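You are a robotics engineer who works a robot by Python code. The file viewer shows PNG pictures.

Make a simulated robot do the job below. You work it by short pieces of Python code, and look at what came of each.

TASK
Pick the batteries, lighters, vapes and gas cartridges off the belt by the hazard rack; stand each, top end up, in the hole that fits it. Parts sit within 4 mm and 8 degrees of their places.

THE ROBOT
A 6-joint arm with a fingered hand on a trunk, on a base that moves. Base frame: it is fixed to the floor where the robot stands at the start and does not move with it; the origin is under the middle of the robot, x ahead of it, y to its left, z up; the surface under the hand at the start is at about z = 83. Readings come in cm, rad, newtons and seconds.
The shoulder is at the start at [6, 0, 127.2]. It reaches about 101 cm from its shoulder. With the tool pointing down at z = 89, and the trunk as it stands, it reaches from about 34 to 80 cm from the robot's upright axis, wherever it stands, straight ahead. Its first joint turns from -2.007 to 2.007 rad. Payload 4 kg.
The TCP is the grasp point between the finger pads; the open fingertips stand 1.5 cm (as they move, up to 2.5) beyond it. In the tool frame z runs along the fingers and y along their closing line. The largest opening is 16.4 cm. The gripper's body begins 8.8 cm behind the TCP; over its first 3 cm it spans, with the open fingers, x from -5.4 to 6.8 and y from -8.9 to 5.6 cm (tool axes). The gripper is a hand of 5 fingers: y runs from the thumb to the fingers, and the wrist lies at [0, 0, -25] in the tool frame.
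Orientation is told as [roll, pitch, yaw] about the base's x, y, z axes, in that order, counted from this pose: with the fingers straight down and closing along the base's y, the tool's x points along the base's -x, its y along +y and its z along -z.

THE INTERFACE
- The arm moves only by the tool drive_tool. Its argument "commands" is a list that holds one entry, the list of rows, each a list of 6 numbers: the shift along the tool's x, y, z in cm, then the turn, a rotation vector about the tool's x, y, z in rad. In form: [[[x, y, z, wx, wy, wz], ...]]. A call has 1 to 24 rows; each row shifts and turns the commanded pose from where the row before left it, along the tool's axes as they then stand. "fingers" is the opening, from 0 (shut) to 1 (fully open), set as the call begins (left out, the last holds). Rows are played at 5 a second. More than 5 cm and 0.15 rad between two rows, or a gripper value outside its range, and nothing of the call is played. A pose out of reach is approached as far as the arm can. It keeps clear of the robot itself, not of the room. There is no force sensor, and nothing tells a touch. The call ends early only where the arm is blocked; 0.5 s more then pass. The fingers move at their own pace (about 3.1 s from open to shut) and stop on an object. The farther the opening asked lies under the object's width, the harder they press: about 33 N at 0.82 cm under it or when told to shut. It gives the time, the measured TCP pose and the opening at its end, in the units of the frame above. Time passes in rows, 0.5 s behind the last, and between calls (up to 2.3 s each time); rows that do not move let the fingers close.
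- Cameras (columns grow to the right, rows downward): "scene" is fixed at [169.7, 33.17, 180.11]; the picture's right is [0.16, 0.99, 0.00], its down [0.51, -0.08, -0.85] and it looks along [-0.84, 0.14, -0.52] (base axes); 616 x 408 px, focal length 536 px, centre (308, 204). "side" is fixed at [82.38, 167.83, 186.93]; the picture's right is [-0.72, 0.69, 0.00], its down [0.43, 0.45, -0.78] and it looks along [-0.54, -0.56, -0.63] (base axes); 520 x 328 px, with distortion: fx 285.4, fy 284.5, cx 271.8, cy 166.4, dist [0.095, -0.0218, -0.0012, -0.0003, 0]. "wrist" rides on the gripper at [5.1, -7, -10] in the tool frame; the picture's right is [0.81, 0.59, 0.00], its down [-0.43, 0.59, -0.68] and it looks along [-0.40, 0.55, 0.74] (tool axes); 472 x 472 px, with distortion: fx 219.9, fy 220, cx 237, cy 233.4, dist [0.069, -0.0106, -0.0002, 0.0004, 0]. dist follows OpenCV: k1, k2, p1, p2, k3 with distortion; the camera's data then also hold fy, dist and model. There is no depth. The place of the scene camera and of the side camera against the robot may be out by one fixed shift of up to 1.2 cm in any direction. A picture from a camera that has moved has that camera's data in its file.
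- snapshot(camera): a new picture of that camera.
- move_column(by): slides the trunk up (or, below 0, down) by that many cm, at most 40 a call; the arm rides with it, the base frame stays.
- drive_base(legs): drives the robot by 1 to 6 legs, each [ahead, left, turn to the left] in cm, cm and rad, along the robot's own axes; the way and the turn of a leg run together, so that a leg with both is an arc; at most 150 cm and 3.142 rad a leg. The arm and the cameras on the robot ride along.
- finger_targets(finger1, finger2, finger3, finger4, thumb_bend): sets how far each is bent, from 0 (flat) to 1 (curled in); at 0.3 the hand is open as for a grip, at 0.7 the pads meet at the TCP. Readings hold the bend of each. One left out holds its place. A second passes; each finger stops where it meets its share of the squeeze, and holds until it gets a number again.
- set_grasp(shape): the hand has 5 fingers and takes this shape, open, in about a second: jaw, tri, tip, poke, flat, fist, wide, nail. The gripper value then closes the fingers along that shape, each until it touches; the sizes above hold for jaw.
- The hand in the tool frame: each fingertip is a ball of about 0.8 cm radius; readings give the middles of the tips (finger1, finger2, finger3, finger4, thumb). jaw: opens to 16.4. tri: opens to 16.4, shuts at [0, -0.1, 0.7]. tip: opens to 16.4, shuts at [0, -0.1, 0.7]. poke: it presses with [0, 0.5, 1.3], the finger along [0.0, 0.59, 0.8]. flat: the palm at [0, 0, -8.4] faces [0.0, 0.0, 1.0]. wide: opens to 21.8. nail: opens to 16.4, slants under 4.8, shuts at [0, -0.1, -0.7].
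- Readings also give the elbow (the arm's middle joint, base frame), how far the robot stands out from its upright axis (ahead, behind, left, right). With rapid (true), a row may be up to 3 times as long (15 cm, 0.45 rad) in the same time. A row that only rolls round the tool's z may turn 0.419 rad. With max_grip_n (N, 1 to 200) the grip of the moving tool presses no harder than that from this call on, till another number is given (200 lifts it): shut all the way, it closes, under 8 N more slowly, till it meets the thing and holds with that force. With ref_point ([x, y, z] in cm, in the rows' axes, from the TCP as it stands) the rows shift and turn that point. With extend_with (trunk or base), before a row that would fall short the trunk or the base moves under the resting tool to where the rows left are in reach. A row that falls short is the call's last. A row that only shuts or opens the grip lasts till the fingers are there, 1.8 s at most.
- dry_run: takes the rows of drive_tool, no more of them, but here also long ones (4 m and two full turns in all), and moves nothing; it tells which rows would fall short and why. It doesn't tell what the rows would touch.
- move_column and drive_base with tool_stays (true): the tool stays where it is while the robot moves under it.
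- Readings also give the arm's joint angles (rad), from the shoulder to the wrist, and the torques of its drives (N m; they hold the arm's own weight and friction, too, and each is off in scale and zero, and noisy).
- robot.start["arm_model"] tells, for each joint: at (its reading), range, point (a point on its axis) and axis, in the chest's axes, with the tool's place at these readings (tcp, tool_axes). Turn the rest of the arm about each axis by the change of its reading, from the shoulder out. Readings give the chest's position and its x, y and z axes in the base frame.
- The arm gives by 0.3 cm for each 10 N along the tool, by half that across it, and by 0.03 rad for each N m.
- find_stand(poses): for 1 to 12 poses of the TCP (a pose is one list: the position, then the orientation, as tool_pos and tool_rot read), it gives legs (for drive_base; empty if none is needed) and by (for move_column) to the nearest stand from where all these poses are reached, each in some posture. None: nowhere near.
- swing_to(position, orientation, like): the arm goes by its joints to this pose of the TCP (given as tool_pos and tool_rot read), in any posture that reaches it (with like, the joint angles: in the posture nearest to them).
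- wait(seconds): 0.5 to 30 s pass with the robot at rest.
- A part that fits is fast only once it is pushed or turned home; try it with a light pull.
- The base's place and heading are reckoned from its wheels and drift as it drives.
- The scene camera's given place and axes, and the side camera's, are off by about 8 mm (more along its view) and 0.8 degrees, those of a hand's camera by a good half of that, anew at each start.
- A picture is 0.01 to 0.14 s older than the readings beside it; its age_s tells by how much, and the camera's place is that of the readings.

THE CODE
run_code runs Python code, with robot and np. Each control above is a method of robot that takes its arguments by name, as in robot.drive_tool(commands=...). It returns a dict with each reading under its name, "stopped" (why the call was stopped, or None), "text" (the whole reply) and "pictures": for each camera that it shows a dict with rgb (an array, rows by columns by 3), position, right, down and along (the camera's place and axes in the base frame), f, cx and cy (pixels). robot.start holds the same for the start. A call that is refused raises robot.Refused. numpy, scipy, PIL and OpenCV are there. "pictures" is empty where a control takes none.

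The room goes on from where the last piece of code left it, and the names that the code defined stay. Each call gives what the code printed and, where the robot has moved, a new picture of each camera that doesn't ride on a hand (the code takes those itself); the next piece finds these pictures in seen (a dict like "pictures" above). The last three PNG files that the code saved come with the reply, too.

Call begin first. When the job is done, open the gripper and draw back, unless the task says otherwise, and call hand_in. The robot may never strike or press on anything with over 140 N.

Request:
begin()

```text
The code runs in /workdir/runs/start0.
t: 0.0
tool_pos: [51.66, 27.51, 120.92]
tool_rot: [-0.002, 0.002, 0.0]
gripper_width: 16.39
shape: jaw
bend: [0.3, 0.3, 0.3, 0.3, 0.3]
fingertips: [[8.49, -2.84, 0.72], [5.31, 7.27, 0.72], [-5.28, 7.27, 0.74], [-8.45, -2.83, 0.69], [-0.02, -8.98, 0.72]]
joint angles: [-0.541, 0.318, 0.0, 1.682, 0.0, 1.141, -1.03]
joint torques: [0.05, -16.06, -0.46, -7.9, -0.21, 0.09, -0.09]
elbow: [18.45, 7.41, 159.25]
trunk travel left (down, up): [-80.0, 19.0]
robot x, y, heading: [0.24, -0.03, 0.001]
stands out: [61.3, 32.0, 36.1, 30.8]
chest position: [0.15, 0.2, 127.1]
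chest axes: [[1.0, 0.0, -0.0012], [0.0, 1.0, -0.0018], [0.0012, 0.0018, 1.0]]
at 0 s; pictures: scene, side
```

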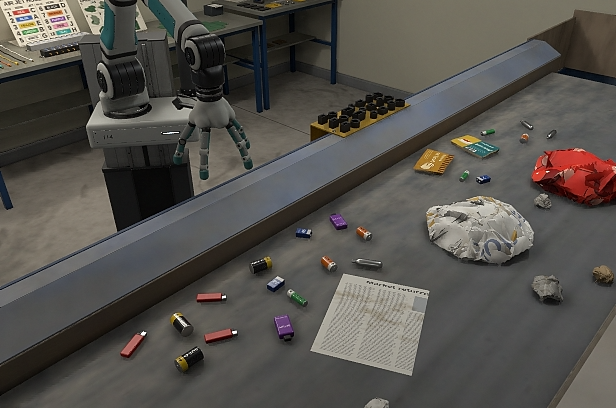

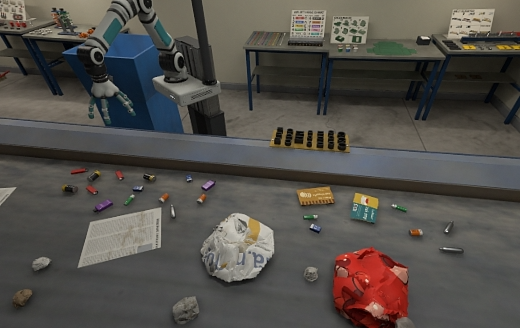

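```python
import numpy as np, cv2
from PIL import Image
s=robot.start
for k,v in s.items():
    if k!='pictures': print(k, ':', v)
for k,v in s['pictures'].items():
    print(k,{kk:(vv if kk!='rgb' else vv.shape) for kk,vv in v.items()})
def save(img,name,scale=1,crop=None):
    im=Image.fromarray(np.asarray(img).astype(np.uint8))
    if crop: im=im.crop(crop)
    im=im.resize((int(im.width*scale),int(im.height*scale)),Image.LANCZOS)
    im.save(name)
save(s['pictures']['scene']['rgb'],'a.png',2.5)
save(s['pictures']['side']['rgb'],'b.png',3)
w=robot.snapshot(camera='wrist')
print(w.keys())
for k,v in w['pictures'].items():
    print(k,{kk:(vv if kk!='rgb' else vv.shape) for kk,vv in v.items()})
save(w['pictures']['wrist']['rgb'],'c.png',2)
```

```text
stopped : None
text : t: 0.0
tool_pos: [51.66, 27.51, 120.92]
tool_rot: [-0.002, 0.002, 0.0]
gripper_width: 16.39
shape: jaw
bend: [0.3, 0.3, 0.3, 0.3, 0.3]
fingertips: [[8.49, -2.84, 0.72], [5.31, 7.27, 0.72], [-5.28, 7.27, 0.74], [-8.45, -2.83, 0.69], [-0.02, -8.98, 0.72]]
joint angles: [-0.541, 0.318, 0.0, 1.682, 0.0, 1.141, -1.03]
joint torques: [0.05, -16.06, -0.46, -7.9, -0.21, 0.09, -0.09]
elbow: [18.45, 7.41, 159.25]
trunk travel left (down, up): [-80.0, 19.0]
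robot x, y, heading: [0.24, -0.03, 0.001]
stands out: [61.3, 32.0, 36.1, 30.8]
chest position: [0.15, 0.2, 127.1]
chest axes: [[1.0, 0.0, -0.0012], [0.0, 1.0, -0.0018], [0.0012, 0.0018, 1.0]]
t : 0.0
tool_pos : [51.66, 27.51, 120.92]
tool_rot : [-0.002, 0.002, 0.0]
gripper_width : 16.39
shape : jaw
bend : [0.3, 0.3, 0.3, 0.3, 0.3]
fingertips : [[8.49, -2.84, 0.72], [5.31, 7.27, 0.72], [-5.28, 7.27, 0.74], [-8.45, -2.83, 0.69], [-0.02, -8.98, 0.72]]
joint angles : [-0.541, 0.318, 0.0, 1.682, 0.0, 1.141, -1.03]
joint torques : [0.05, -16.06, -0.46, -7.9, -0.21, 0.09, -0.09]
elbow : [18.45, 7.41, 159.25]
trunk travel left (down, up) : [-80.0, 19.0]
robot x, y, heading : [0.24, -0.03, 0.001]
stands out : [61.3, 32.0, 36.1, 30.8]
chest position : [0.15, 0.2, 127.1]
chest axes : [[1.0, 0.0, -0.0012], [0.0, 1.0, -0.0018], [0.0012, 0.0018, 1.0]]
arm_model : {'at': [-0.54105, 0.318, 0.0, 1.6818, 0.00052, 1.14127, -1.03009], 'range': [[-1.95477, 1.95477], [-0.31416, 2.70526], [0.0, 0.0], [0.03491, 2.56563], [-2.86234, 2.86234], [-1.41372, 1.41372], [-3.00197, 3.00197]], 'point': [[5.86, -0.21, -9.96], [5.85, -0.23, 0.04], [8.68, 1.46, 10.1], [18.44, 7.3, 32.36], [29.92, 14.2, 30.54], [51.36, 27.09, 19.15], [51.37, 27.11, 12.15]], 'axis': [[0.0012, 0.0018, -1.0], [-0.515, 0.8572, 0.0009], [0.0, 0.0, 0.0], [-0.515, 0.8572, 0.0009], [0.78, 0.469, -0.4143], [-0.5148, 0.8573, 0.0015], [0.0013, 0.0025, -1.0]], 'slides': [False, False, False, False, False, False, False], 'tcp': [51.39, 27.15, -5.85], 'tool_axes': [[-1.0, 0.0, -0.0013], [0.0, 1.0, 0.0025], [0.0013, 0.0025, -1.0]]}
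scene {'position': array([169.7 ,  33.17, 180.11]), 'right': array([0.1612, 0.9869, 0.    ]), 'down': array([ 0.5124, -0.0837, -0.8547]), 'along': array([-0.8435,  0.1378, -0.5192]), 'f': 536.1, 'cx': 308.0, 'cy': 204.0, 'age_s': 0.022, 'rgb': (408, 616, 3)}
wrist {'position': array([ 46.64,  20.54, 131.1 ]), 'right': array([-0.8086,  0.5883, -0.0011]), 'down': array([0.4329, 0.5964, 0.6761]), 'along': array([ 0.3984,  0.5462, -0.7369]), 'f': 219.9, 'cx': 237.0, 'cy': 233.4, 'fy': 220.0, 'dist': array([ 0.069 , -0.0106, -0.0002,  0.0004,  0.    ]), 'model': 'radial', 'age_s': 0.047, 'rgb': (472, 472, 3)}
side {'position': array([ 82.38, 167.83, 186.93]), 'right': array([-0.7232,  0.6906,  0.    ]), 'down': array([ 0.4324,  0.4528, -0.7798]), 'along': array([-0.5385, -0.5639, -0.6261]), 'f': 285.4, 'cx': 271.8, 'cy': 166.4, 'fy': 284.5, 'dist': array([ 0.095 , -0.0218, -0.0012, -0.0003,  0.    ]), 'model': 'radial', 'age_s': 0.05, 'rgb': (328, 520, 3)}
dict_keys(['stopped', 'text', 'taken', 'pictures'])
wrist {'position': array([ 46.64,  20.54, 131.1 ]), 'right': array([-0.8086,  0.5883, -0.0011]), 'down': array([0.4329, 0.5964, 0.6761]), 'along': array([ 0.3984,  0.5462, -0.7369]), 'f': 219.9, 'cx': 237.0, 'cy': 233.4, 'fy': 220.0, 'dist': array([ 0.069 , -0.0106, -0.0002,  0.0004,  0.    ]), 'model': 'radial', 'age_s': 0.047, 'rgb': (472, 472, 3)}
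at 0 s; pictures: a.png, b.png, c.png
```

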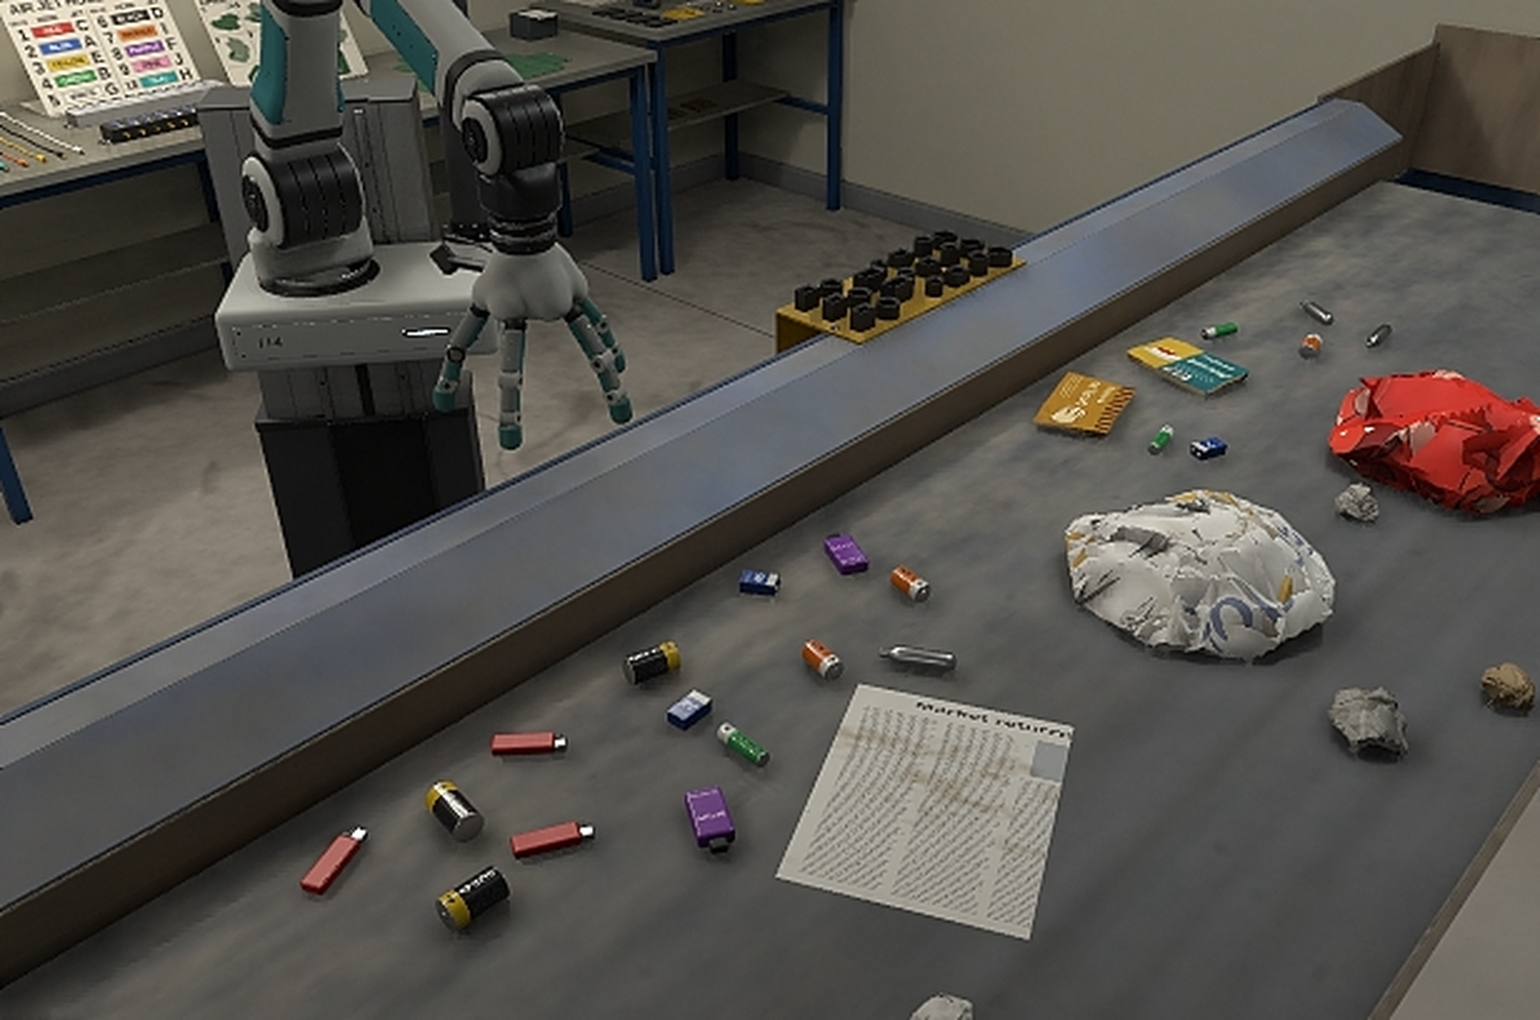

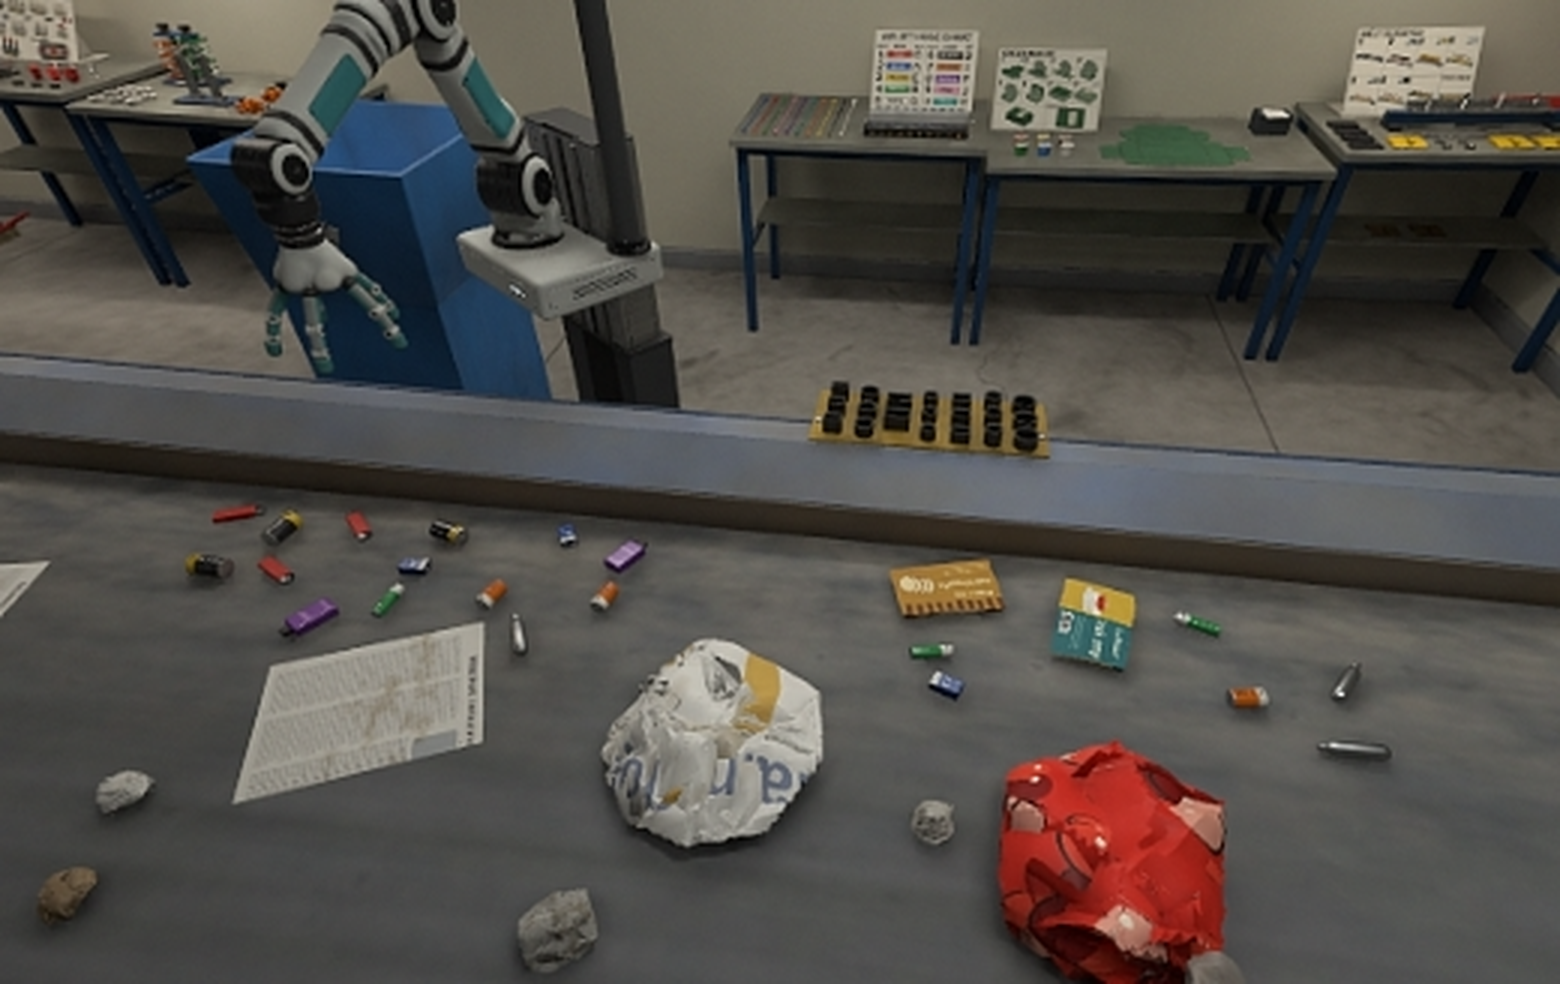

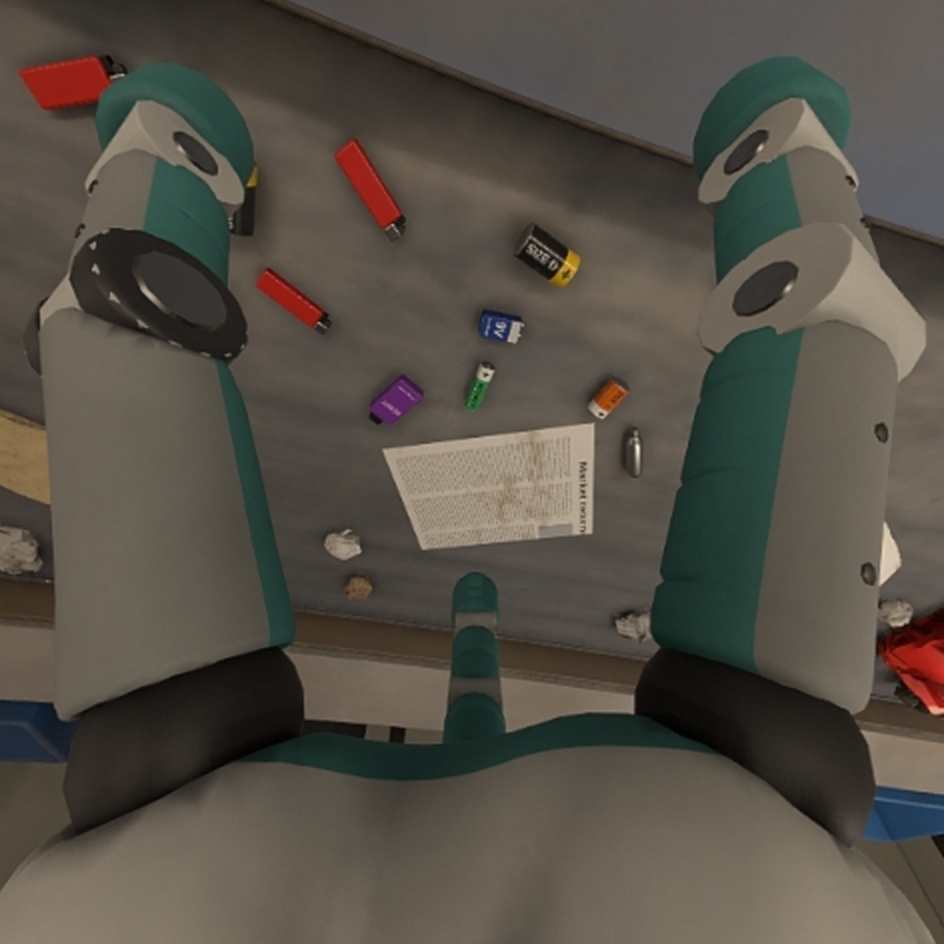

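```python
import time
from scipy.spatial.transform import Rotation as Rot
R0=np.diag([-1.,1,-1])
def rpy2R(rpy): return Rot.from_euler('xyz',rpy).as_matrix()@R0
def R2rpy(R): return Rot.from_matrix(R@R0.T).as_euler('xyz')
def camK(c):
    K=np.array([[c['f'],0,c['cx']],[0,c.get('fy',c['f']),c['cy']],[0,0,1.]])
    d=np.array(c.get('dist',np.zeros(5)),float)
    return K,d
def camR(c):
    M=np.array([c['right'],c['down'],c['along']]).T
    U,S,Vt=np.linalg.svd(M); return U@Vt
def ray(c,uv):
    K,d=camK(c)
    uv=np.array(uv,float).reshape(-1,1,2)
    n=cv2.undistortPointsIter(uv,K,d,None,None,(cv2.TERM_CRITERIA_COUNT|cv2.TERM_CRITERIA_EPS,50,1e-9)).reshape(-1,2)
    v=np.c_[n,np.ones(len(n))]@camR(c).T
    return v/np.linalg.norm(v,axis=1)[:,None]
def onplane(c,uv,z):
    v=ray(c,uv); p=np.array(c['position'])
    t=(z-p[2])/v[:,2]
    return p+v*t[:,None]
def proj(c,P):
    K,d=camK(c); P=np.array(P,float).reshape(-1,3)
    Q=(P-np.array(c['position']))@camR(c)
    x=Q[:,0]/Q[:,2]; y=Q[:,1]/Q[:,2]; r2=x*x+y*y
    k=1+d[0]*r2+d[1]*r2**2+d[4]*r2**3
    xd=x*k+2*d[2]*x*y+d[3]*(r2+2*x*x); yd=y*k+d[2]*(r2+2*y*y)+2*d[3]*x*y
    return np.c_[K[0,0]*xd+K[0,2],K[1,1]*yd+K[1,2]]
def tri(obs):
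    A=np.zeros((3,3));b=np.zeros(3)
    for c,uv in obs:
        v=ray(c,uv)[0];M=np.eye(3)-np.outer(v,v);A+=M;b+=M@np.array(c['position'])
    P=np.linalg.solve(A,b)
    return P,[np.round(proj(c,P)[0]-np.array(uv),1) for c,uv in obs]
sc=s['pictures']['scene'];sd=s['pictures']['side'];wr=s['pictures']['wrist']
np.set_printoptions(precision=2,suppress=True,linewidth=160)
def A(x,y,k): return ((x+.5)/k-.5,(y+.5)/k-.5)
pts={'paperTR':((1074,727),(484,743),(593,534)),'paperTL':((858,685),(484,622),(593,424)),'paperBL':((777,877),(271,665),(384,450)),'paperBR':((1030,938),(234,802),(422,549))}
for k,(a,b,c) in pts.items():
    print(k,tri([(sc,A(*a,2.5)),(sd,A(*b,3)),(wr,A(*c,2))]))
for k,(a,b) in {'rackFL':((862,342),(808,440)),'rackFR':((1027,263),(1050,457)),'rackBL':((777,310),(820,392))}.items():
    print(k,tri([(sc,A(*a,2.5)),(sd,A(*b,3))]))
items={'L1':(335,860),'L2':(528,743),'L3':(552,838),'D1':(455,810),'D2':(473,897),'D3':(652,662),'N1':(690,709),'N2':(760,582),'N3':(1208,447),'V1':(710,818),'V2':(846,553),'A1':(743,744),'A2':(1160,439),'A3':(1219,330),'C1':(822,659),'C2':(910,583),'C3':(1310,346),'G1':(918,657),'G2':(1317,312),'G3':(1379,336)}
for k,v in items.items(): print(k,onplane(sc,A(*v,2.5),84)[0])
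print(onplane(sc,[A(0,990,2.5),A(1380,182,2.5)],83))
```

```text
paperTR (array([65.05, 82.35, 83.71]), [array([-4.3,  4.6]), array([-0. ,  0.4]), array([3.5, 3.9])])
paperTL (array([54.37, 60.71, 83.84]), [array([-4.4,  4.4]), array([-0.4,  0.1]), array([5.2, 4.4])])
paperBL (array([80.62, 47.05, 83.83]), [array([-5.3,  3.2]), array([ 0.1, -0.1]), array([3.8, 3.6])])
paperBR (array([91.63, 68.24, 83.65]), [array([-5.9,  4.5]), array([-0.1,  0.4]), array([3.1, 3.4])])
rackFL (array([-4.08, 75.19, 99.78]), [array([0.7, 1.5]), array([ 0.1, -1.1])])
rackFR (array([-29.77, 108.54, 100.33]), [array([0.4, 0.9]), array([ 0.1, -0.7])])
rackBL (array([-16.95,  64.91,  99.96]), [array([0.7, 1.8]), array([ 0.1, -1.3])])
L1 [70.94  6.63 84.  ]
L2 [56.79 25.18 84.  ]
L3 [71.37 27.4  84.  ]
D1 [65.87 17.82 84.  ]
D2 [77.84 19.91 84.  ]
D3 [44.82 39.55 84.  ]
N1 [53.97 42.99 84.  ]
N2 [30.54 54.52 84.  ]
N3 [  5.96 126.31  84.  ]
V1 [71.14 43.1  84.  ]
V2 [25.69 66.71 84.  ]
A1 [60.68 47.96 84.  ]
A2 [  2.4  120.24  84.  ]
A3 [-34.62 147.18  84.  ]
C1 [47.45 59.21 84.  ]
C2 [33.83 73.27 84.  ]
C3 [-25.62 159.69  84.  ]
G1 [48.89 70.38 84.  ]
G2 [-39.39 168.47  84.  ]
G3 [-27.62 173.8   84.  ]
[[  81.05  -20.95   83.  ]
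 [-111.36  223.59   83.  ]]
at 0 s; pictures: none, as the robot has not moved
```

```python
last=None
def rd(r,full=False):
    global last
    last=r
    print('t',r['t'],'stop',r['stopped'],'pos',r['tool_pos'],'rot',r['tool_rot'],'w',r['gripper_width'])
    if full: print('  bend',r['bend'],'tips',r['fingertips'],'\n  q',r['joint angles'],'base',r['robot x, y, heading'],'chest',r['chest position'],'out',r['stands out'])
    return r
def snap(cam='wrist'): return robot.snapshot(camera=cam)['pictures'][cam]
def crop(c,box,k):
    im=Image.fromarray(c['rgb']).crop(box); return np.array(im.resize((int(im.width*k),int(im.height*k)),Image.LANCZOS))
def mont(ims,name,cols=None):
    cols=cols or len(ims); h=max(i.shape[0] for i in ims); w=max(i.shape[1] for i in ims)
    rows=(len(ims)+cols-1)//cols; M=np.zeros((rows*h,cols*w,3),np.uint8)
    for k,i in enumerate(ims): M[(k//cols)*h:(k//cols)*h+i.shape[0],(k%cols)*w:(k%cols)*w+i.shape[1]]=i
    Image.fromarray(M).save(name)
Z=[0,0,0,0,0,0]
ims=[];ws=[]
for sh in ['tri','tip','nail']:
    r=rd(robot.set_grasp(shape=sh),True)
    ims.append(crop(snap('scene'),(150,70,280,200),3)); ws.append(snap()['rgb'])
    r=rd(robot.drive_tool(commands=[[Z]*12],fingers=0.12),True)
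    ims.append(crop(snap('scene'),(150,70,280,200),3)); ws.append(snap()['rgb'])
mont(ims[0::2]+ims[1::2],'a.png',3);mont(ws[0::2]+ws[1::2],'b.png',3)
print(r['text'])
```

```text
t 0.9 stop None pos [51.67, 27.55, 120.91] rot [-0.002, 0.002, 0.0] w 16.39
  bend [0.0, 0.3, 0.3, 0.0, 0.26] tips [[11.26, -3.75, -1.08], [5.31, 7.27, 0.72], [-5.28, 7.27, 0.74], [-11.25, -3.7, -1.11], [-0.02, -8.98, 0.72]] 
  q [-0.541, 0.319, 0.0, 1.679, 0.0, 1.143, -1.03] base [0.24, -0.03, 0.001] chest [0.15, 0.2, 127.1] out [64.3, 32.0, 36.1, 30.8]
t 6.8 stop None pos [51.51, 27.5, 121.12] rot [-0.002, 0.002, 0.0] w 1.89
  bend [0.0, 0.66, 0.66, 0.0, 0.65] tips [[11.38, -3.6, -1.09], [1.02, 1.4, 0.67], [-1.01, 1.34, 0.66], [-11.27, -3.54, -1.05], [0.05, -1.84, 0.75]] 
  q [-0.541, 0.314, 0.0, 1.686, 0.0, 1.143, -1.03] base [0.24, -0.03, 0.001] chest [0.14, 0.19, 127.1] out [64.1, 32.0, 33.1, 30.8]
t 7.8 stop None pos [51.54, 27.52, 121.12] rot [-0.002, 0.002, 0.0] w 15.73
  bend [0.0, 0.31, 0.31, 0.0, 0.32] tips [[11.38, -3.6, -1.09], [5.21, 7.14, 0.84], [-5.23, 7.08, 0.84], [-11.27, -3.54, -1.05], [0.02, -8.89, 0.75]] 
  q [-0.541, 0.314, 0.0, 1.684, 0.0, 1.143, -1.03] base [0.24, -0.03, 0.001] chest [0.15, 0.2, 127.1] out [64.1, 32.0, 35.9, 30.8]
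t 13.2 stop None pos [51.54, 27.52, 121.12] rot [-0.002, 0.002, 0.0] w 1.96
  bend [0.0, 0.65, 0.65, 0.0, 0.65] tips [[11.3, -3.68, -1.08], [0.99, 1.37, 0.57], [-1.02, 1.38, 0.67], [-11.28, -3.67, -1.05], [-0.05, -1.86, 0.65]] 
  q [-0.541, 0.314, 0.0, 1.684, 0.0, 1.143, -1.03] base [0.24, -0.03, 0.001] chest [0.15, 0.2, 127.1] out [64.2, 32.0, 33.1, 30.8]
t 14.1 stop None pos [51.54, 27.52, 121.12] rot [-0.002, 0.002, 0.0] w 15.49
  bend [0.0, 0.31, 0.31, 0.0, 0.32] tips [[11.3, -3.68, -1.08], [5.11, 7.22, 0.85], [-5.21, 7.11, 0.84], [-11.28, -3.67, -1.05], [-0.04, -8.78, 0.72]] 
  q [-0.541, 0.314, 0.0, 1.684, 0.0, 1.143, -1.03] base [0.24, -0.03, 0.001] chest [0.15, 0.2, 127.1] out [64.2, 32.0, 35.9, 30.8]
t 19.3 stop None pos [51.54, 27.52, 121.12] rot [-0.002, 0.002, 0.0] w 1.97
  bend [0.0, 0.72, 0.71, 0.0, 0.59] tips [[11.3, -3.68, -1.08], [1.0, 1.35, -0.8], [-0.99, 1.37, -0.83], [-11.28, -3.67, -1.05], [0.03, -1.77, -0.86]] 
  q [-0.541, 0.314, 0.0, 1.684, 0.0, 1.143, -1.03] base [0.24, -0.03, 0.001] chest [0.15, 0.2, 127.1] out [64.2, 32.0, 33.9, 30.8]
t: 19.3
tool_pos: [51.54, 27.52, 121.12]
tool_rot: [-0.002, 0.002, 0.0]
gripper_width: 1.97
shape: nail
bend: [0.0, 0.72, 0.71, 0.0, 0.59]
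fingertips: [[11.3, -3.68, -1.08], [1.0, 1.35, -0.8], [-0.99, 1.37, -0.83], [-11.28, -3.67, -1.05], [0.03, -1.77, -0.86]]
joint angles: [-0.541, 0.314, 0.0, 1.684, 0.0, 1.143, -1.03]
joint torques: [0.24, -15.95, -0.5, -7.82, -0.2, 0.08, -0.09]
elbow: [18.31, 7.41, 159.7]
joints allow a turn about the tool's z of: [4.014, -1.92]
trunk travel left (down, up): [-80.0, 19.0]
robot x, y, heading: [0.24, -0.03, 0.001]
stands out: [64.2, 32.0, 33.9, 30.8]
chest position: [0.15, 0.2, 127.1]
chest axes: [[1.0, 0.0, -0.0012], [0.0, 1.0, -0.0018], [0.0012, 0.0018, 1.0]]
at 19 s; pictures: scene, side, a.png, b.png
```

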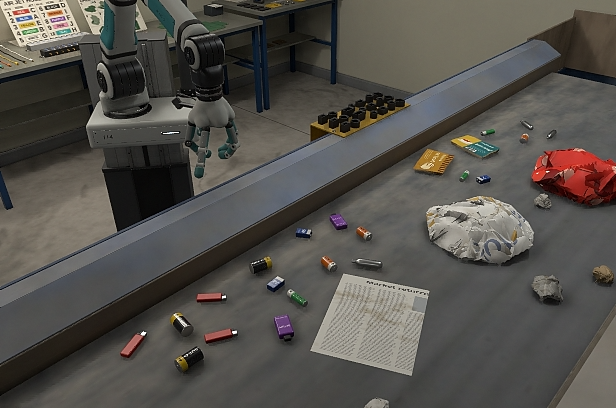

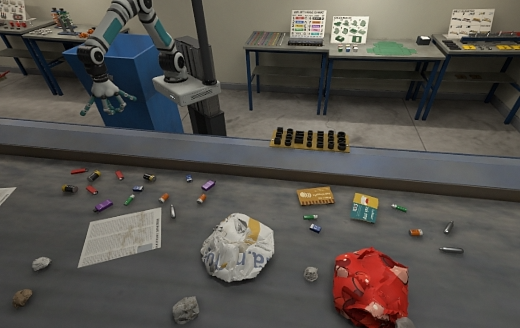

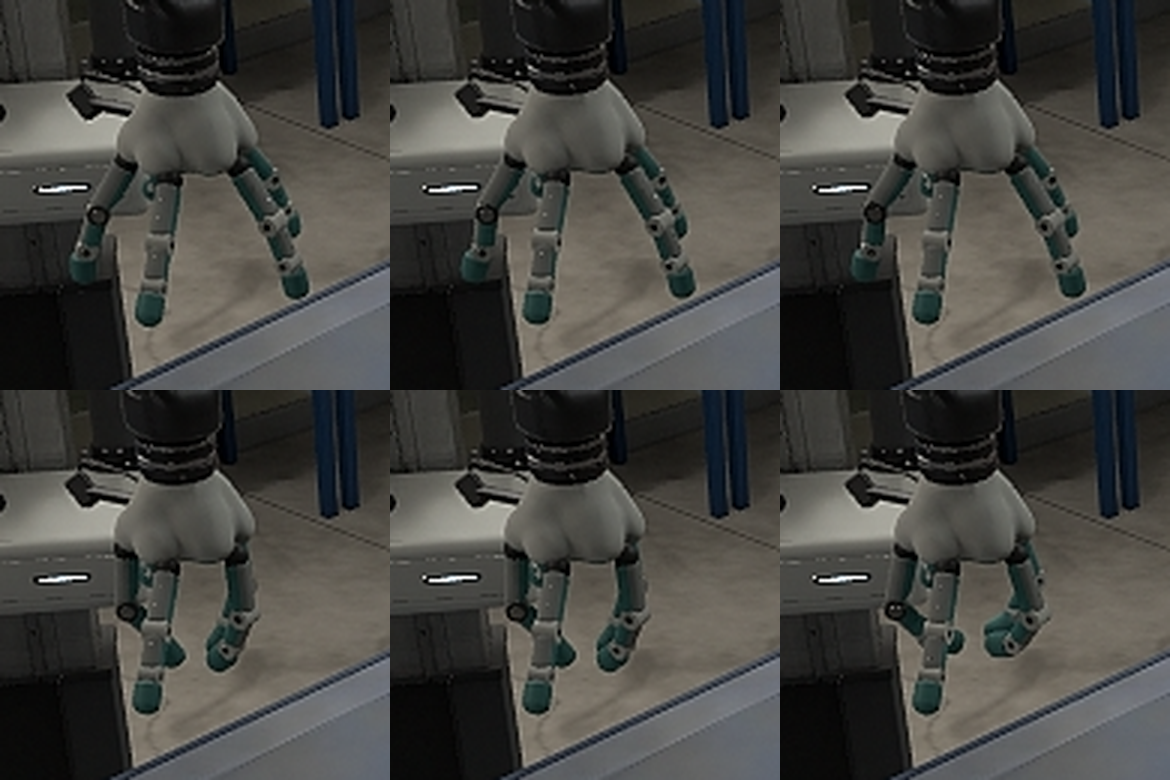

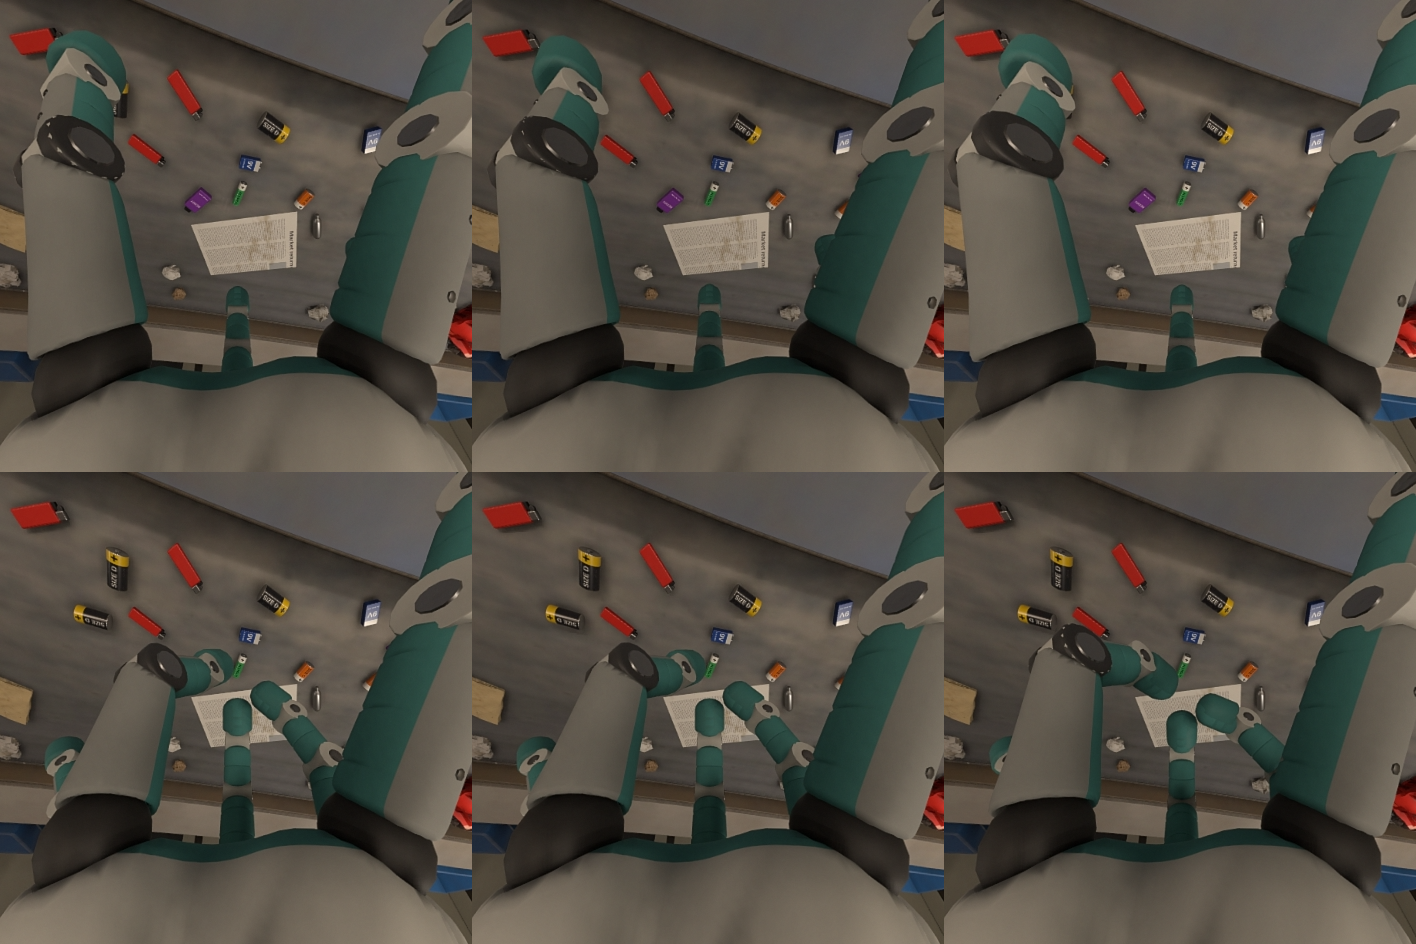

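```python
r=rd(robot.set_grasp(shape='tri'),True)
def ft(**k):
    r=robot.finger_targets(**k); global last; last=r
    print(k,'t',r['t'],r['stopped'],'w',r['gripper_width'],r['bend'],r['fingertips']); return r
ims=[];ws=[]
for b in [0.3,0.5,0.6,0.7,0.8,0.9,1.0]:
    ft(finger1=b)
ims.append(crop(snap('scene'),(150,70,280,200),3)); ws.append(snap()['rgb'])
ft(finger4=1.0);ft(finger4=1.0);ft(finger4=1.0)
ims.append(crop(snap('scene'),(150,70,280,200),3)); ws.append(snap()['rgb'])
for b in [0.5,0.6,0.65,0.68]:
    ft(finger2=b,finger3=b,thumb_bend=b)
ims.append(crop(snap('scene'),(150,70,280,200),3)); ws.append(snap()['rgb'])
mont(ims,'a.png',3);mont(ws,'b.png',3)
print(last['text'])
```

```text
t 20.2 stop None pos [51.54, 27.52, 121.12] rot [-0.002, 0.002, 0.0] w 15.81
  bend [0.0, 0.31, 0.31, 0.0, 0.32] tips [[11.3, -3.68, -1.08], [5.23, 7.16, 0.69], [-5.18, 7.09, 0.67], [-11.28, -3.67, -1.05], [-0.01, -8.87, 0.71]] 
  q [-0.541, 0.314, 0.0, 1.684, 0.0, 1.143, -1.03] base [0.24, -0.03, 0.001] chest [0.15, 0.2, 127.1] out [64.2, 32.0, 35.9, 30.8]
{'finger1': 0.3} t 21.1 None w 9.78 [0.2, 0.3, 0.3, 0.0, 0.3] [[9.6, -3.05, 0.36], [5.26, 7.32, 0.52], [-5.24, 7.23, 0.74], [-11.28, -3.67, -1.05], [-0.05, -8.98, 0.67]]
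{'finger1': 0.5} t 22.4 None w 8.66 [0.33, 0.3, 0.3, 0.0, 0.14] [[7.83, -2.56, 1.02], [5.26, 7.32, 0.52], [-5.24, 7.23, 0.74], [-11.28, -3.67, -1.05], [-0.05, -8.98, 0.67]]
{'finger1': 0.6} t 23.6 None w 7.03 [0.59, 0.3, 0.3, 0.0, 0.3] [[2.76, -0.88, 0.63], [5.26, 7.32, 0.52], [-5.24, 7.23, 0.74], [-11.28, -3.67, -1.05], [-0.05, -8.98, 0.67]]
{'finger1': 0.7} t 24.7 None w 7.27 [0.7, 0.3, 0.3, 0.0, 0.31] [[0.85, -0.18, 0.7], [5.26, 7.32, 0.52], [-5.24, 7.23, 0.74], [-11.28, -3.67, -1.05], [-0.05, -8.98, 0.67]]
{'finger1': 0.8} t 25.6 None w 7.88 [0.79, 0.3, 0.3, 0.0, 0.31] [[-0.72, 0.2, -0.65], [5.26, 7.32, 0.52], [-5.24, 7.23, 0.74], [-11.28, -3.67, -1.05], [-0.05, -8.98, 0.67]]
{'finger1': 0.9} t 26.5 None w 8.72 [0.89, 0.3, 0.3, 0.0, 0.31] [[-1.68, 0.62, -2.63], [5.26, 7.32, 0.52], [-5.24, 7.23, 0.74], [-11.28, -3.67, -1.05], [-0.05, -8.98, 0.67]]
{'finger1': 1.0} t 27.4 None w 9.67 [1.0, 0.3, 0.3, 0.0, 0.31] [[-2.01, 0.72, -4.56], [5.26, 7.32, 0.52], [-5.24, 7.23, 0.74], [-11.28, -3.67, -1.05], [-0.05, -8.98, 0.67]]
{'finger4': 1.0} t 28.7 None w 9.76 [1.0, 0.3, 0.3, 0.42, 0.32] [[-1.98, 0.7, -4.74], [5.26, 7.32, 0.52], [-5.24, 7.23, 0.74], [-5.79, -1.89, 1.73], [-0.05, -8.98, 0.67]]
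{'finger4': 1.0} t 30.0 None w 9.76 [1.0, 0.3, 0.3, 0.67, 0.32] [[-1.98, 0.7, -4.74], [5.26, 7.32, 0.52], [-5.24, 7.23, 0.74], [-0.52, -0.23, 0.96], [-0.05, -8.98, 0.67]]
{'finger4': 1.0} t 31.3 None w 9.75 [1.0, 0.3, 0.3, 0.76, 0.32] [[-1.98, 0.7, -4.74], [5.26, 7.32, 0.52], [-5.24, 7.23, 0.74], [0.71, 0.15, 0.09], [-0.05, -8.98, 0.67]]
{'finger2': 0.5, 'finger3': 0.5, 'thumb_bend': 0.5} t 32.6 None w 6.66 [1.0, 0.48, 0.47, 0.85, 0.5] [[-2.01, 0.72, -4.9], [3.1, 4.18, 0.78], [-3.14, 4.37, 0.84], [1.61, 0.55, -1.66], [-0.01, -4.91, 0.74]]
{'finger2': 0.6, 'finger3': 0.6, 'thumb_bend': 0.6} t 33.9 None w 5.72 [1.0, 0.6, 0.6, 0.9, 0.6] [[-2.11, 0.84, -5.26], [1.68, 2.26, 0.58], [-1.72, 2.3, 0.68], [1.62, 0.55, -2.76], [-0.01, -2.84, 0.65]]
{'finger2': 0.65, 'finger3': 0.65, 'thumb_bend': 0.65} t 35.2 None w 5.11 [1.0, 0.65, 0.65, 0.91, 0.66] [[-2.05, 0.79, -5.33], [1.09, 1.49, 0.58], [-1.05, 1.44, 0.73], [1.52, 0.45, -3.03], [-0.02, -1.66, 0.47]]
{'finger2': 0.68, 'finger3': 0.68, 'thumb_bend': 0.68} t 36.1 None w 4.93 [1.0, 0.68, 0.68, 0.91, 0.7] [[-2.05, 0.79, -5.33], [0.67, 0.97, 0.65], [-0.83, 1.03, 0.68], [1.52, 0.45, -3.03], [-0.03, -0.96, 0.43]]
t: 36.1
tool_pos: [51.54, 27.52, 121.12]
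tool_rot: [-0.002, 0.002, 0.0]
gripper_width: 4.93
shape: fingers
bend: [1.0, 0.68, 0.68, 0.91, 0.7]
fingertips: [[-2.05, 0.79, -5.33], [0.67, 0.97, 0.65], [-0.83, 1.03, 0.68], [1.52, 0.45, -3.03], [-0.03, -0.96, 0.43]]
joint angles: [-0.541, 0.314, 0.0, 1.684, 0.0, 1.143, -1.03]
joint torques: [0.11, -16.18, -0.32, -7.87, -0.17, 0.09, -0.09]
elbow: [18.31, 7.41, 159.7]
trunk travel left (down, up): [-80.0, 19.0]
robot x, y, heading: [0.24, -0.03, 0.001]
stands out: [57.4, 32.0, 33.1, 30.8]
chest position: [0.15, 0.2, 127.1]
chest axes: [[1.0, 0.0, -0.0012], [0.0, 1.0, -0.0018], [0.0012, 0.0018, 1.0]]
at 36 s; pictures: scene, side, a.png, b.png
```

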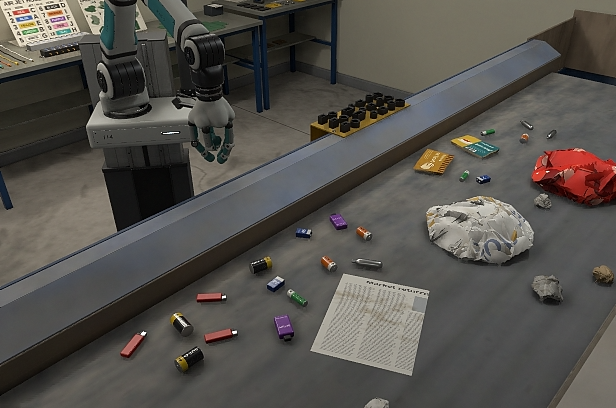

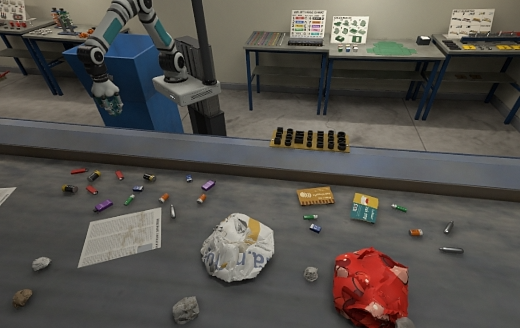

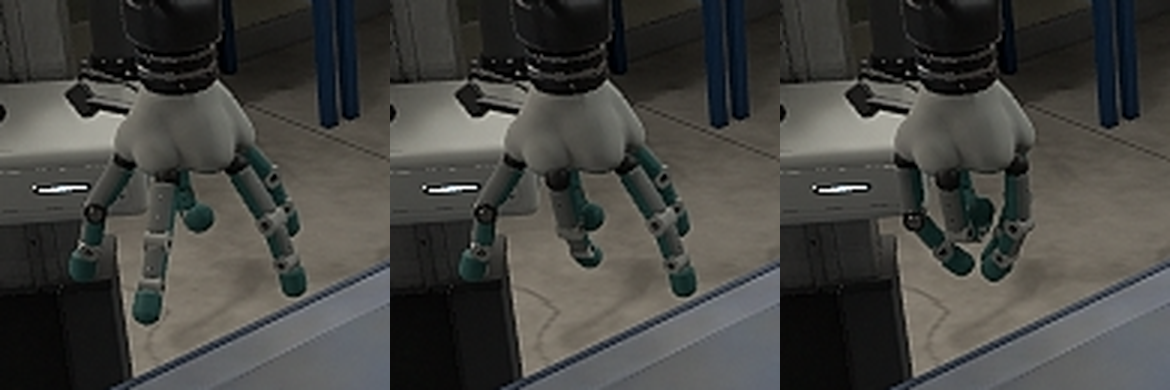

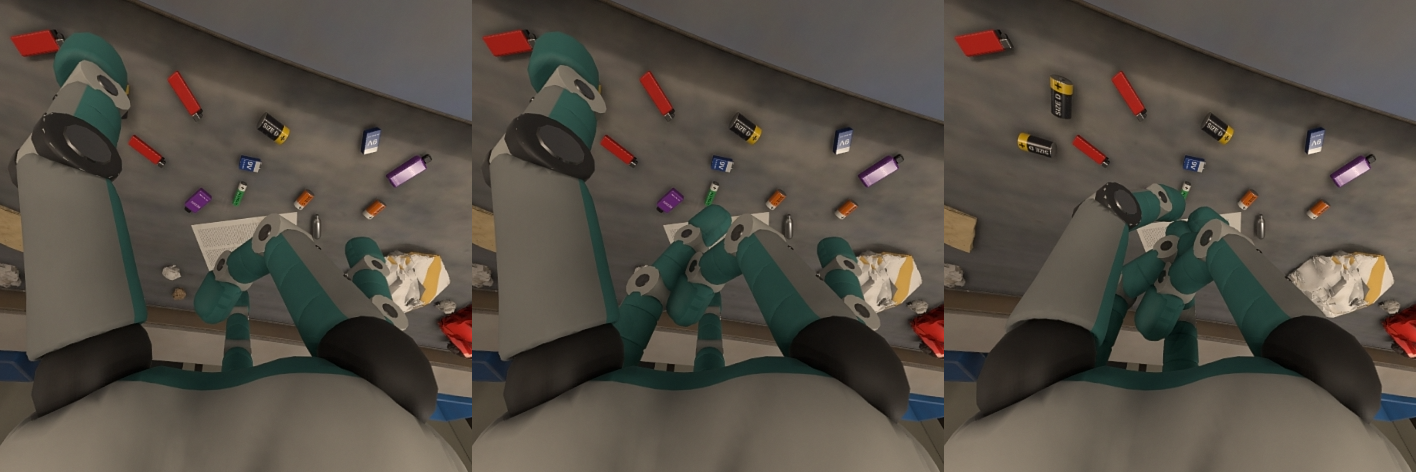

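```python
TH=0.666
def Rz(a): return Rot.from_rotvec([0,0,a]).as_matrix()
def Ry(a): return Rot.from_rotvec([0,a,0]).as_matrix()
def Rx(a): return Rot.from_rotvec([a,0,0]).as_matrix()
def B2W(p): return np.array(p,float)@Rz(TH).T
def W2B(p): return np.array(p,float)@Rz(TH)
def pose(r=None):
    r=r or last; return np.array(r['tool_pos'],float),rpy2R(r['tool_rot'])
def mkrows(p0,R_0,p1,R_1,step=4.0,astep=0.12):
    rv=Rot.from_matrix(R_0.T@R_1).as_rotvec()
    n=int(max(1,np.ceil(np.linalg.norm(p1-p0)/step-1e-9),np.ceil(np.linalg.norm(rv)/astep-1e-9)))
    rows=[];Rc=R_0.copy();dR=Rot.from_rotvec(rv/n).as_matrix()
    for i in range(n):
        rows.append([float(x) for x in np.r_[Rc.T@(p1-p0)/n,rv/n]]);Rc=Rc@dR
    return rows
def play(rows,**kw):
    global last
    for i in range(0,len(rows),24):
        r=robot.drive_tool(commands=[rows[i:i+24]],**kw); last=r
        if r['stopped']: print('STOPPED',r['stopped']); break
    return r
def goto(p,R=None,step=4.0,astep=0.12,quiet=False,**kw):
    p0,R_0=pose(); R=R_0 if R is None else R; p=np.array(p,float)
    r=play(mkrows(p0,R_0,p,R,step,astep),**kw)
    p1,R_1=pose()
    if not quiet: print('goto t',r['t'],'B',W2B(p1),'err',p1-p,'aerr %.3f'%np.linalg.norm(Rot.from_matrix(R.T@R_1).as_rotvec()),'q',r['joint angles'])
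    return r
def dry(p,R):
    p0,R_0=pose()
    r=robot.dry_run(commands=[mkrows(p0,R_0,np.array(p,float),R,30,1.0)]); print(r['text']); return r
r=rd(robot.set_grasp(shape='tri'),True)
r=rd(robot.set_grasp(shape='tri'),True)
play([Z]*12,fingers=0.05)
p,R=pose()
print(W2B(p))
dry(B2W([25,55,128]),Rz(1.1)@R0)
```

```text
t 37.0 stop None pos [51.53, 27.52, 121.13] rot [-0.002, 0.002, 0.0] w 4.31
  bend [0.08, 0.59, 0.59, 0.04, 0.6] tips [[11.0, -3.58, -0.93], [1.75, 2.5, 0.65], [-1.61, 2.43, 0.72], [-11.06, -3.65, -0.92], [-0.07, -2.99, 0.65]] 
  q [-0.541, 0.314, 0.0, 1.684, 0.0, 1.143, -1.03] base [0.24, -0.03, 0.001] chest [0.15, 0.2, 127.1] out [63.9, 32.0, 33.9, 30.8]
t 38.0 stop None pos [51.54, 27.52, 121.12] rot [-0.002, 0.002, 0.0] w 11.25
  bend [0.0, 0.43, 0.43, 0.0, 0.43] tips [[11.31, -3.69, -1.03], [3.81, 5.06, 0.73], [-3.74, 5.21, 0.7], [-11.27, -3.71, -1.07], [0.05, -6.34, 0.75]] 
  q [-0.541, 0.314, 0.0, 1.684, 0.0, 1.143, -1.03] base [0.24, -0.03, 0.001] chest [0.15, 0.2, 127.1] out [64.2, 32.0, 35.2, 30.8]
[ 57.53 -10.2  121.12]
would fall short: row 3 (row 3: the arm would meet the robot's body; short by 10.1 cm and 0.14 rad; no clear posture reaches the last pose from here; it does with the base -10.0 cm ahead and 0.0 to the left; it does with the tool turned by [0.244, 0.471, 0.0] rad about the base axes; with extend_with the robot looks for a place from which the rows are in reach)
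fingertips at the last pose, as now bent (base frame): [[-16.2, 46.9, 129.1], [-15.6, 58.4, 127.3], [-14.8, 59.7, 127.4], [-5.9, 67.0, 129.1], [-13.3, 58.1, 127.3]]
at 43 s; pictures: scene, side
```

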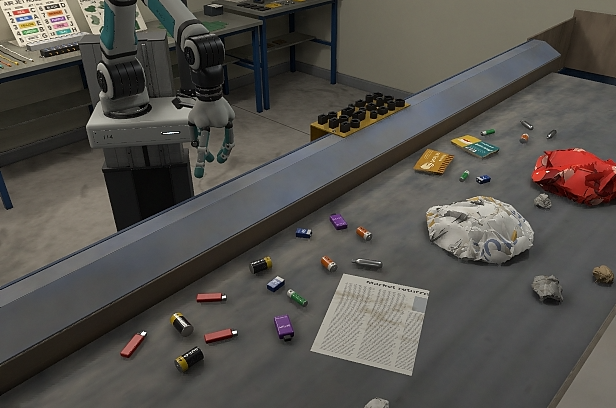

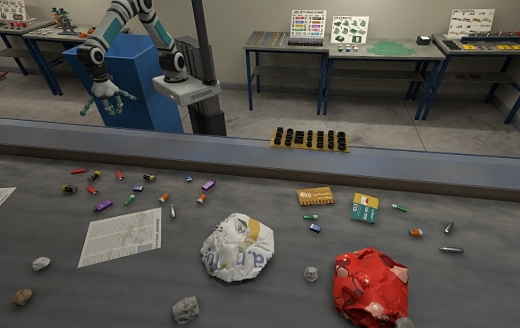

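```python
r=dry(B2W([36,36,128]),Rz(1.29)@R0)
print(r.keys())
```

```text
every row is in reach
fingertips at the last pose, as now bent (base frame): [[6.5, 38.6, 129.1], [4.9, 50.0, 127.3], [5.4, 51.4, 127.4], [12.7, 60.3, 129.1], [7.2, 50.2, 127.3]]
dict_keys(['stopped', 'text', 'every row is in reach', 'fingertips at the last pose, as now bent (base frame)', 'pictures'])
at 43 s; pictures: scene, side
```

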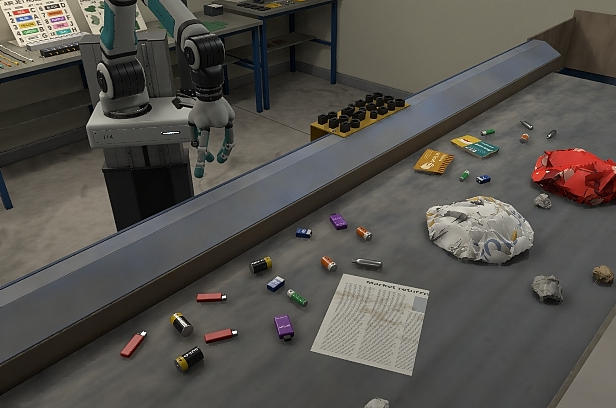

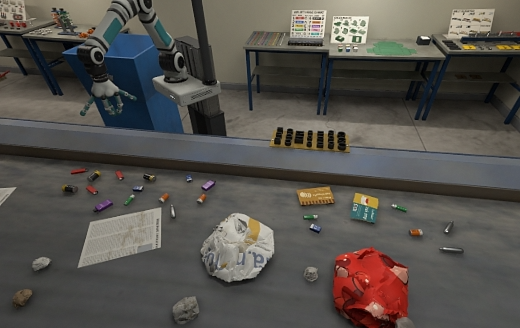

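```python
V={}
def look(name,k=2):
    c=snap(); c['tp'],c['tR']=pose(); c['base']=last['robot x, y, heading']; c['tips']=np.array(last['fingertips']); V[name]=c
    return crop(c,(0,0,472,472),k)
a=look('s0')
goto(B2W([50,15,126]),Rz(0.6)@R0,fingers=0.05)
b=look('s1')
goto(B2W([36,36,128]),Rz(1.29)@R0)
c=look('s2')
mont([b],'a.png');mont([c],'b.png')
```

```text
goto t 44.8 B [ 49.93  14.97 125.9 ] err [-0.04 -0.07 -0.1 ] aerr 0.002 q [-1.058, 0.155, 0.0, 1.766, 0.002, 1.218, -1.112]
goto t 47.3 B [ 36.04  35.97 128.06] err [0.05 0.   0.06] aerr 0.005 q [-1.569, 0.19, 0.0, 1.676, -0.003, 1.278, -1.29]
at 47 s; pictures: scene, side, a.png, b.png
```

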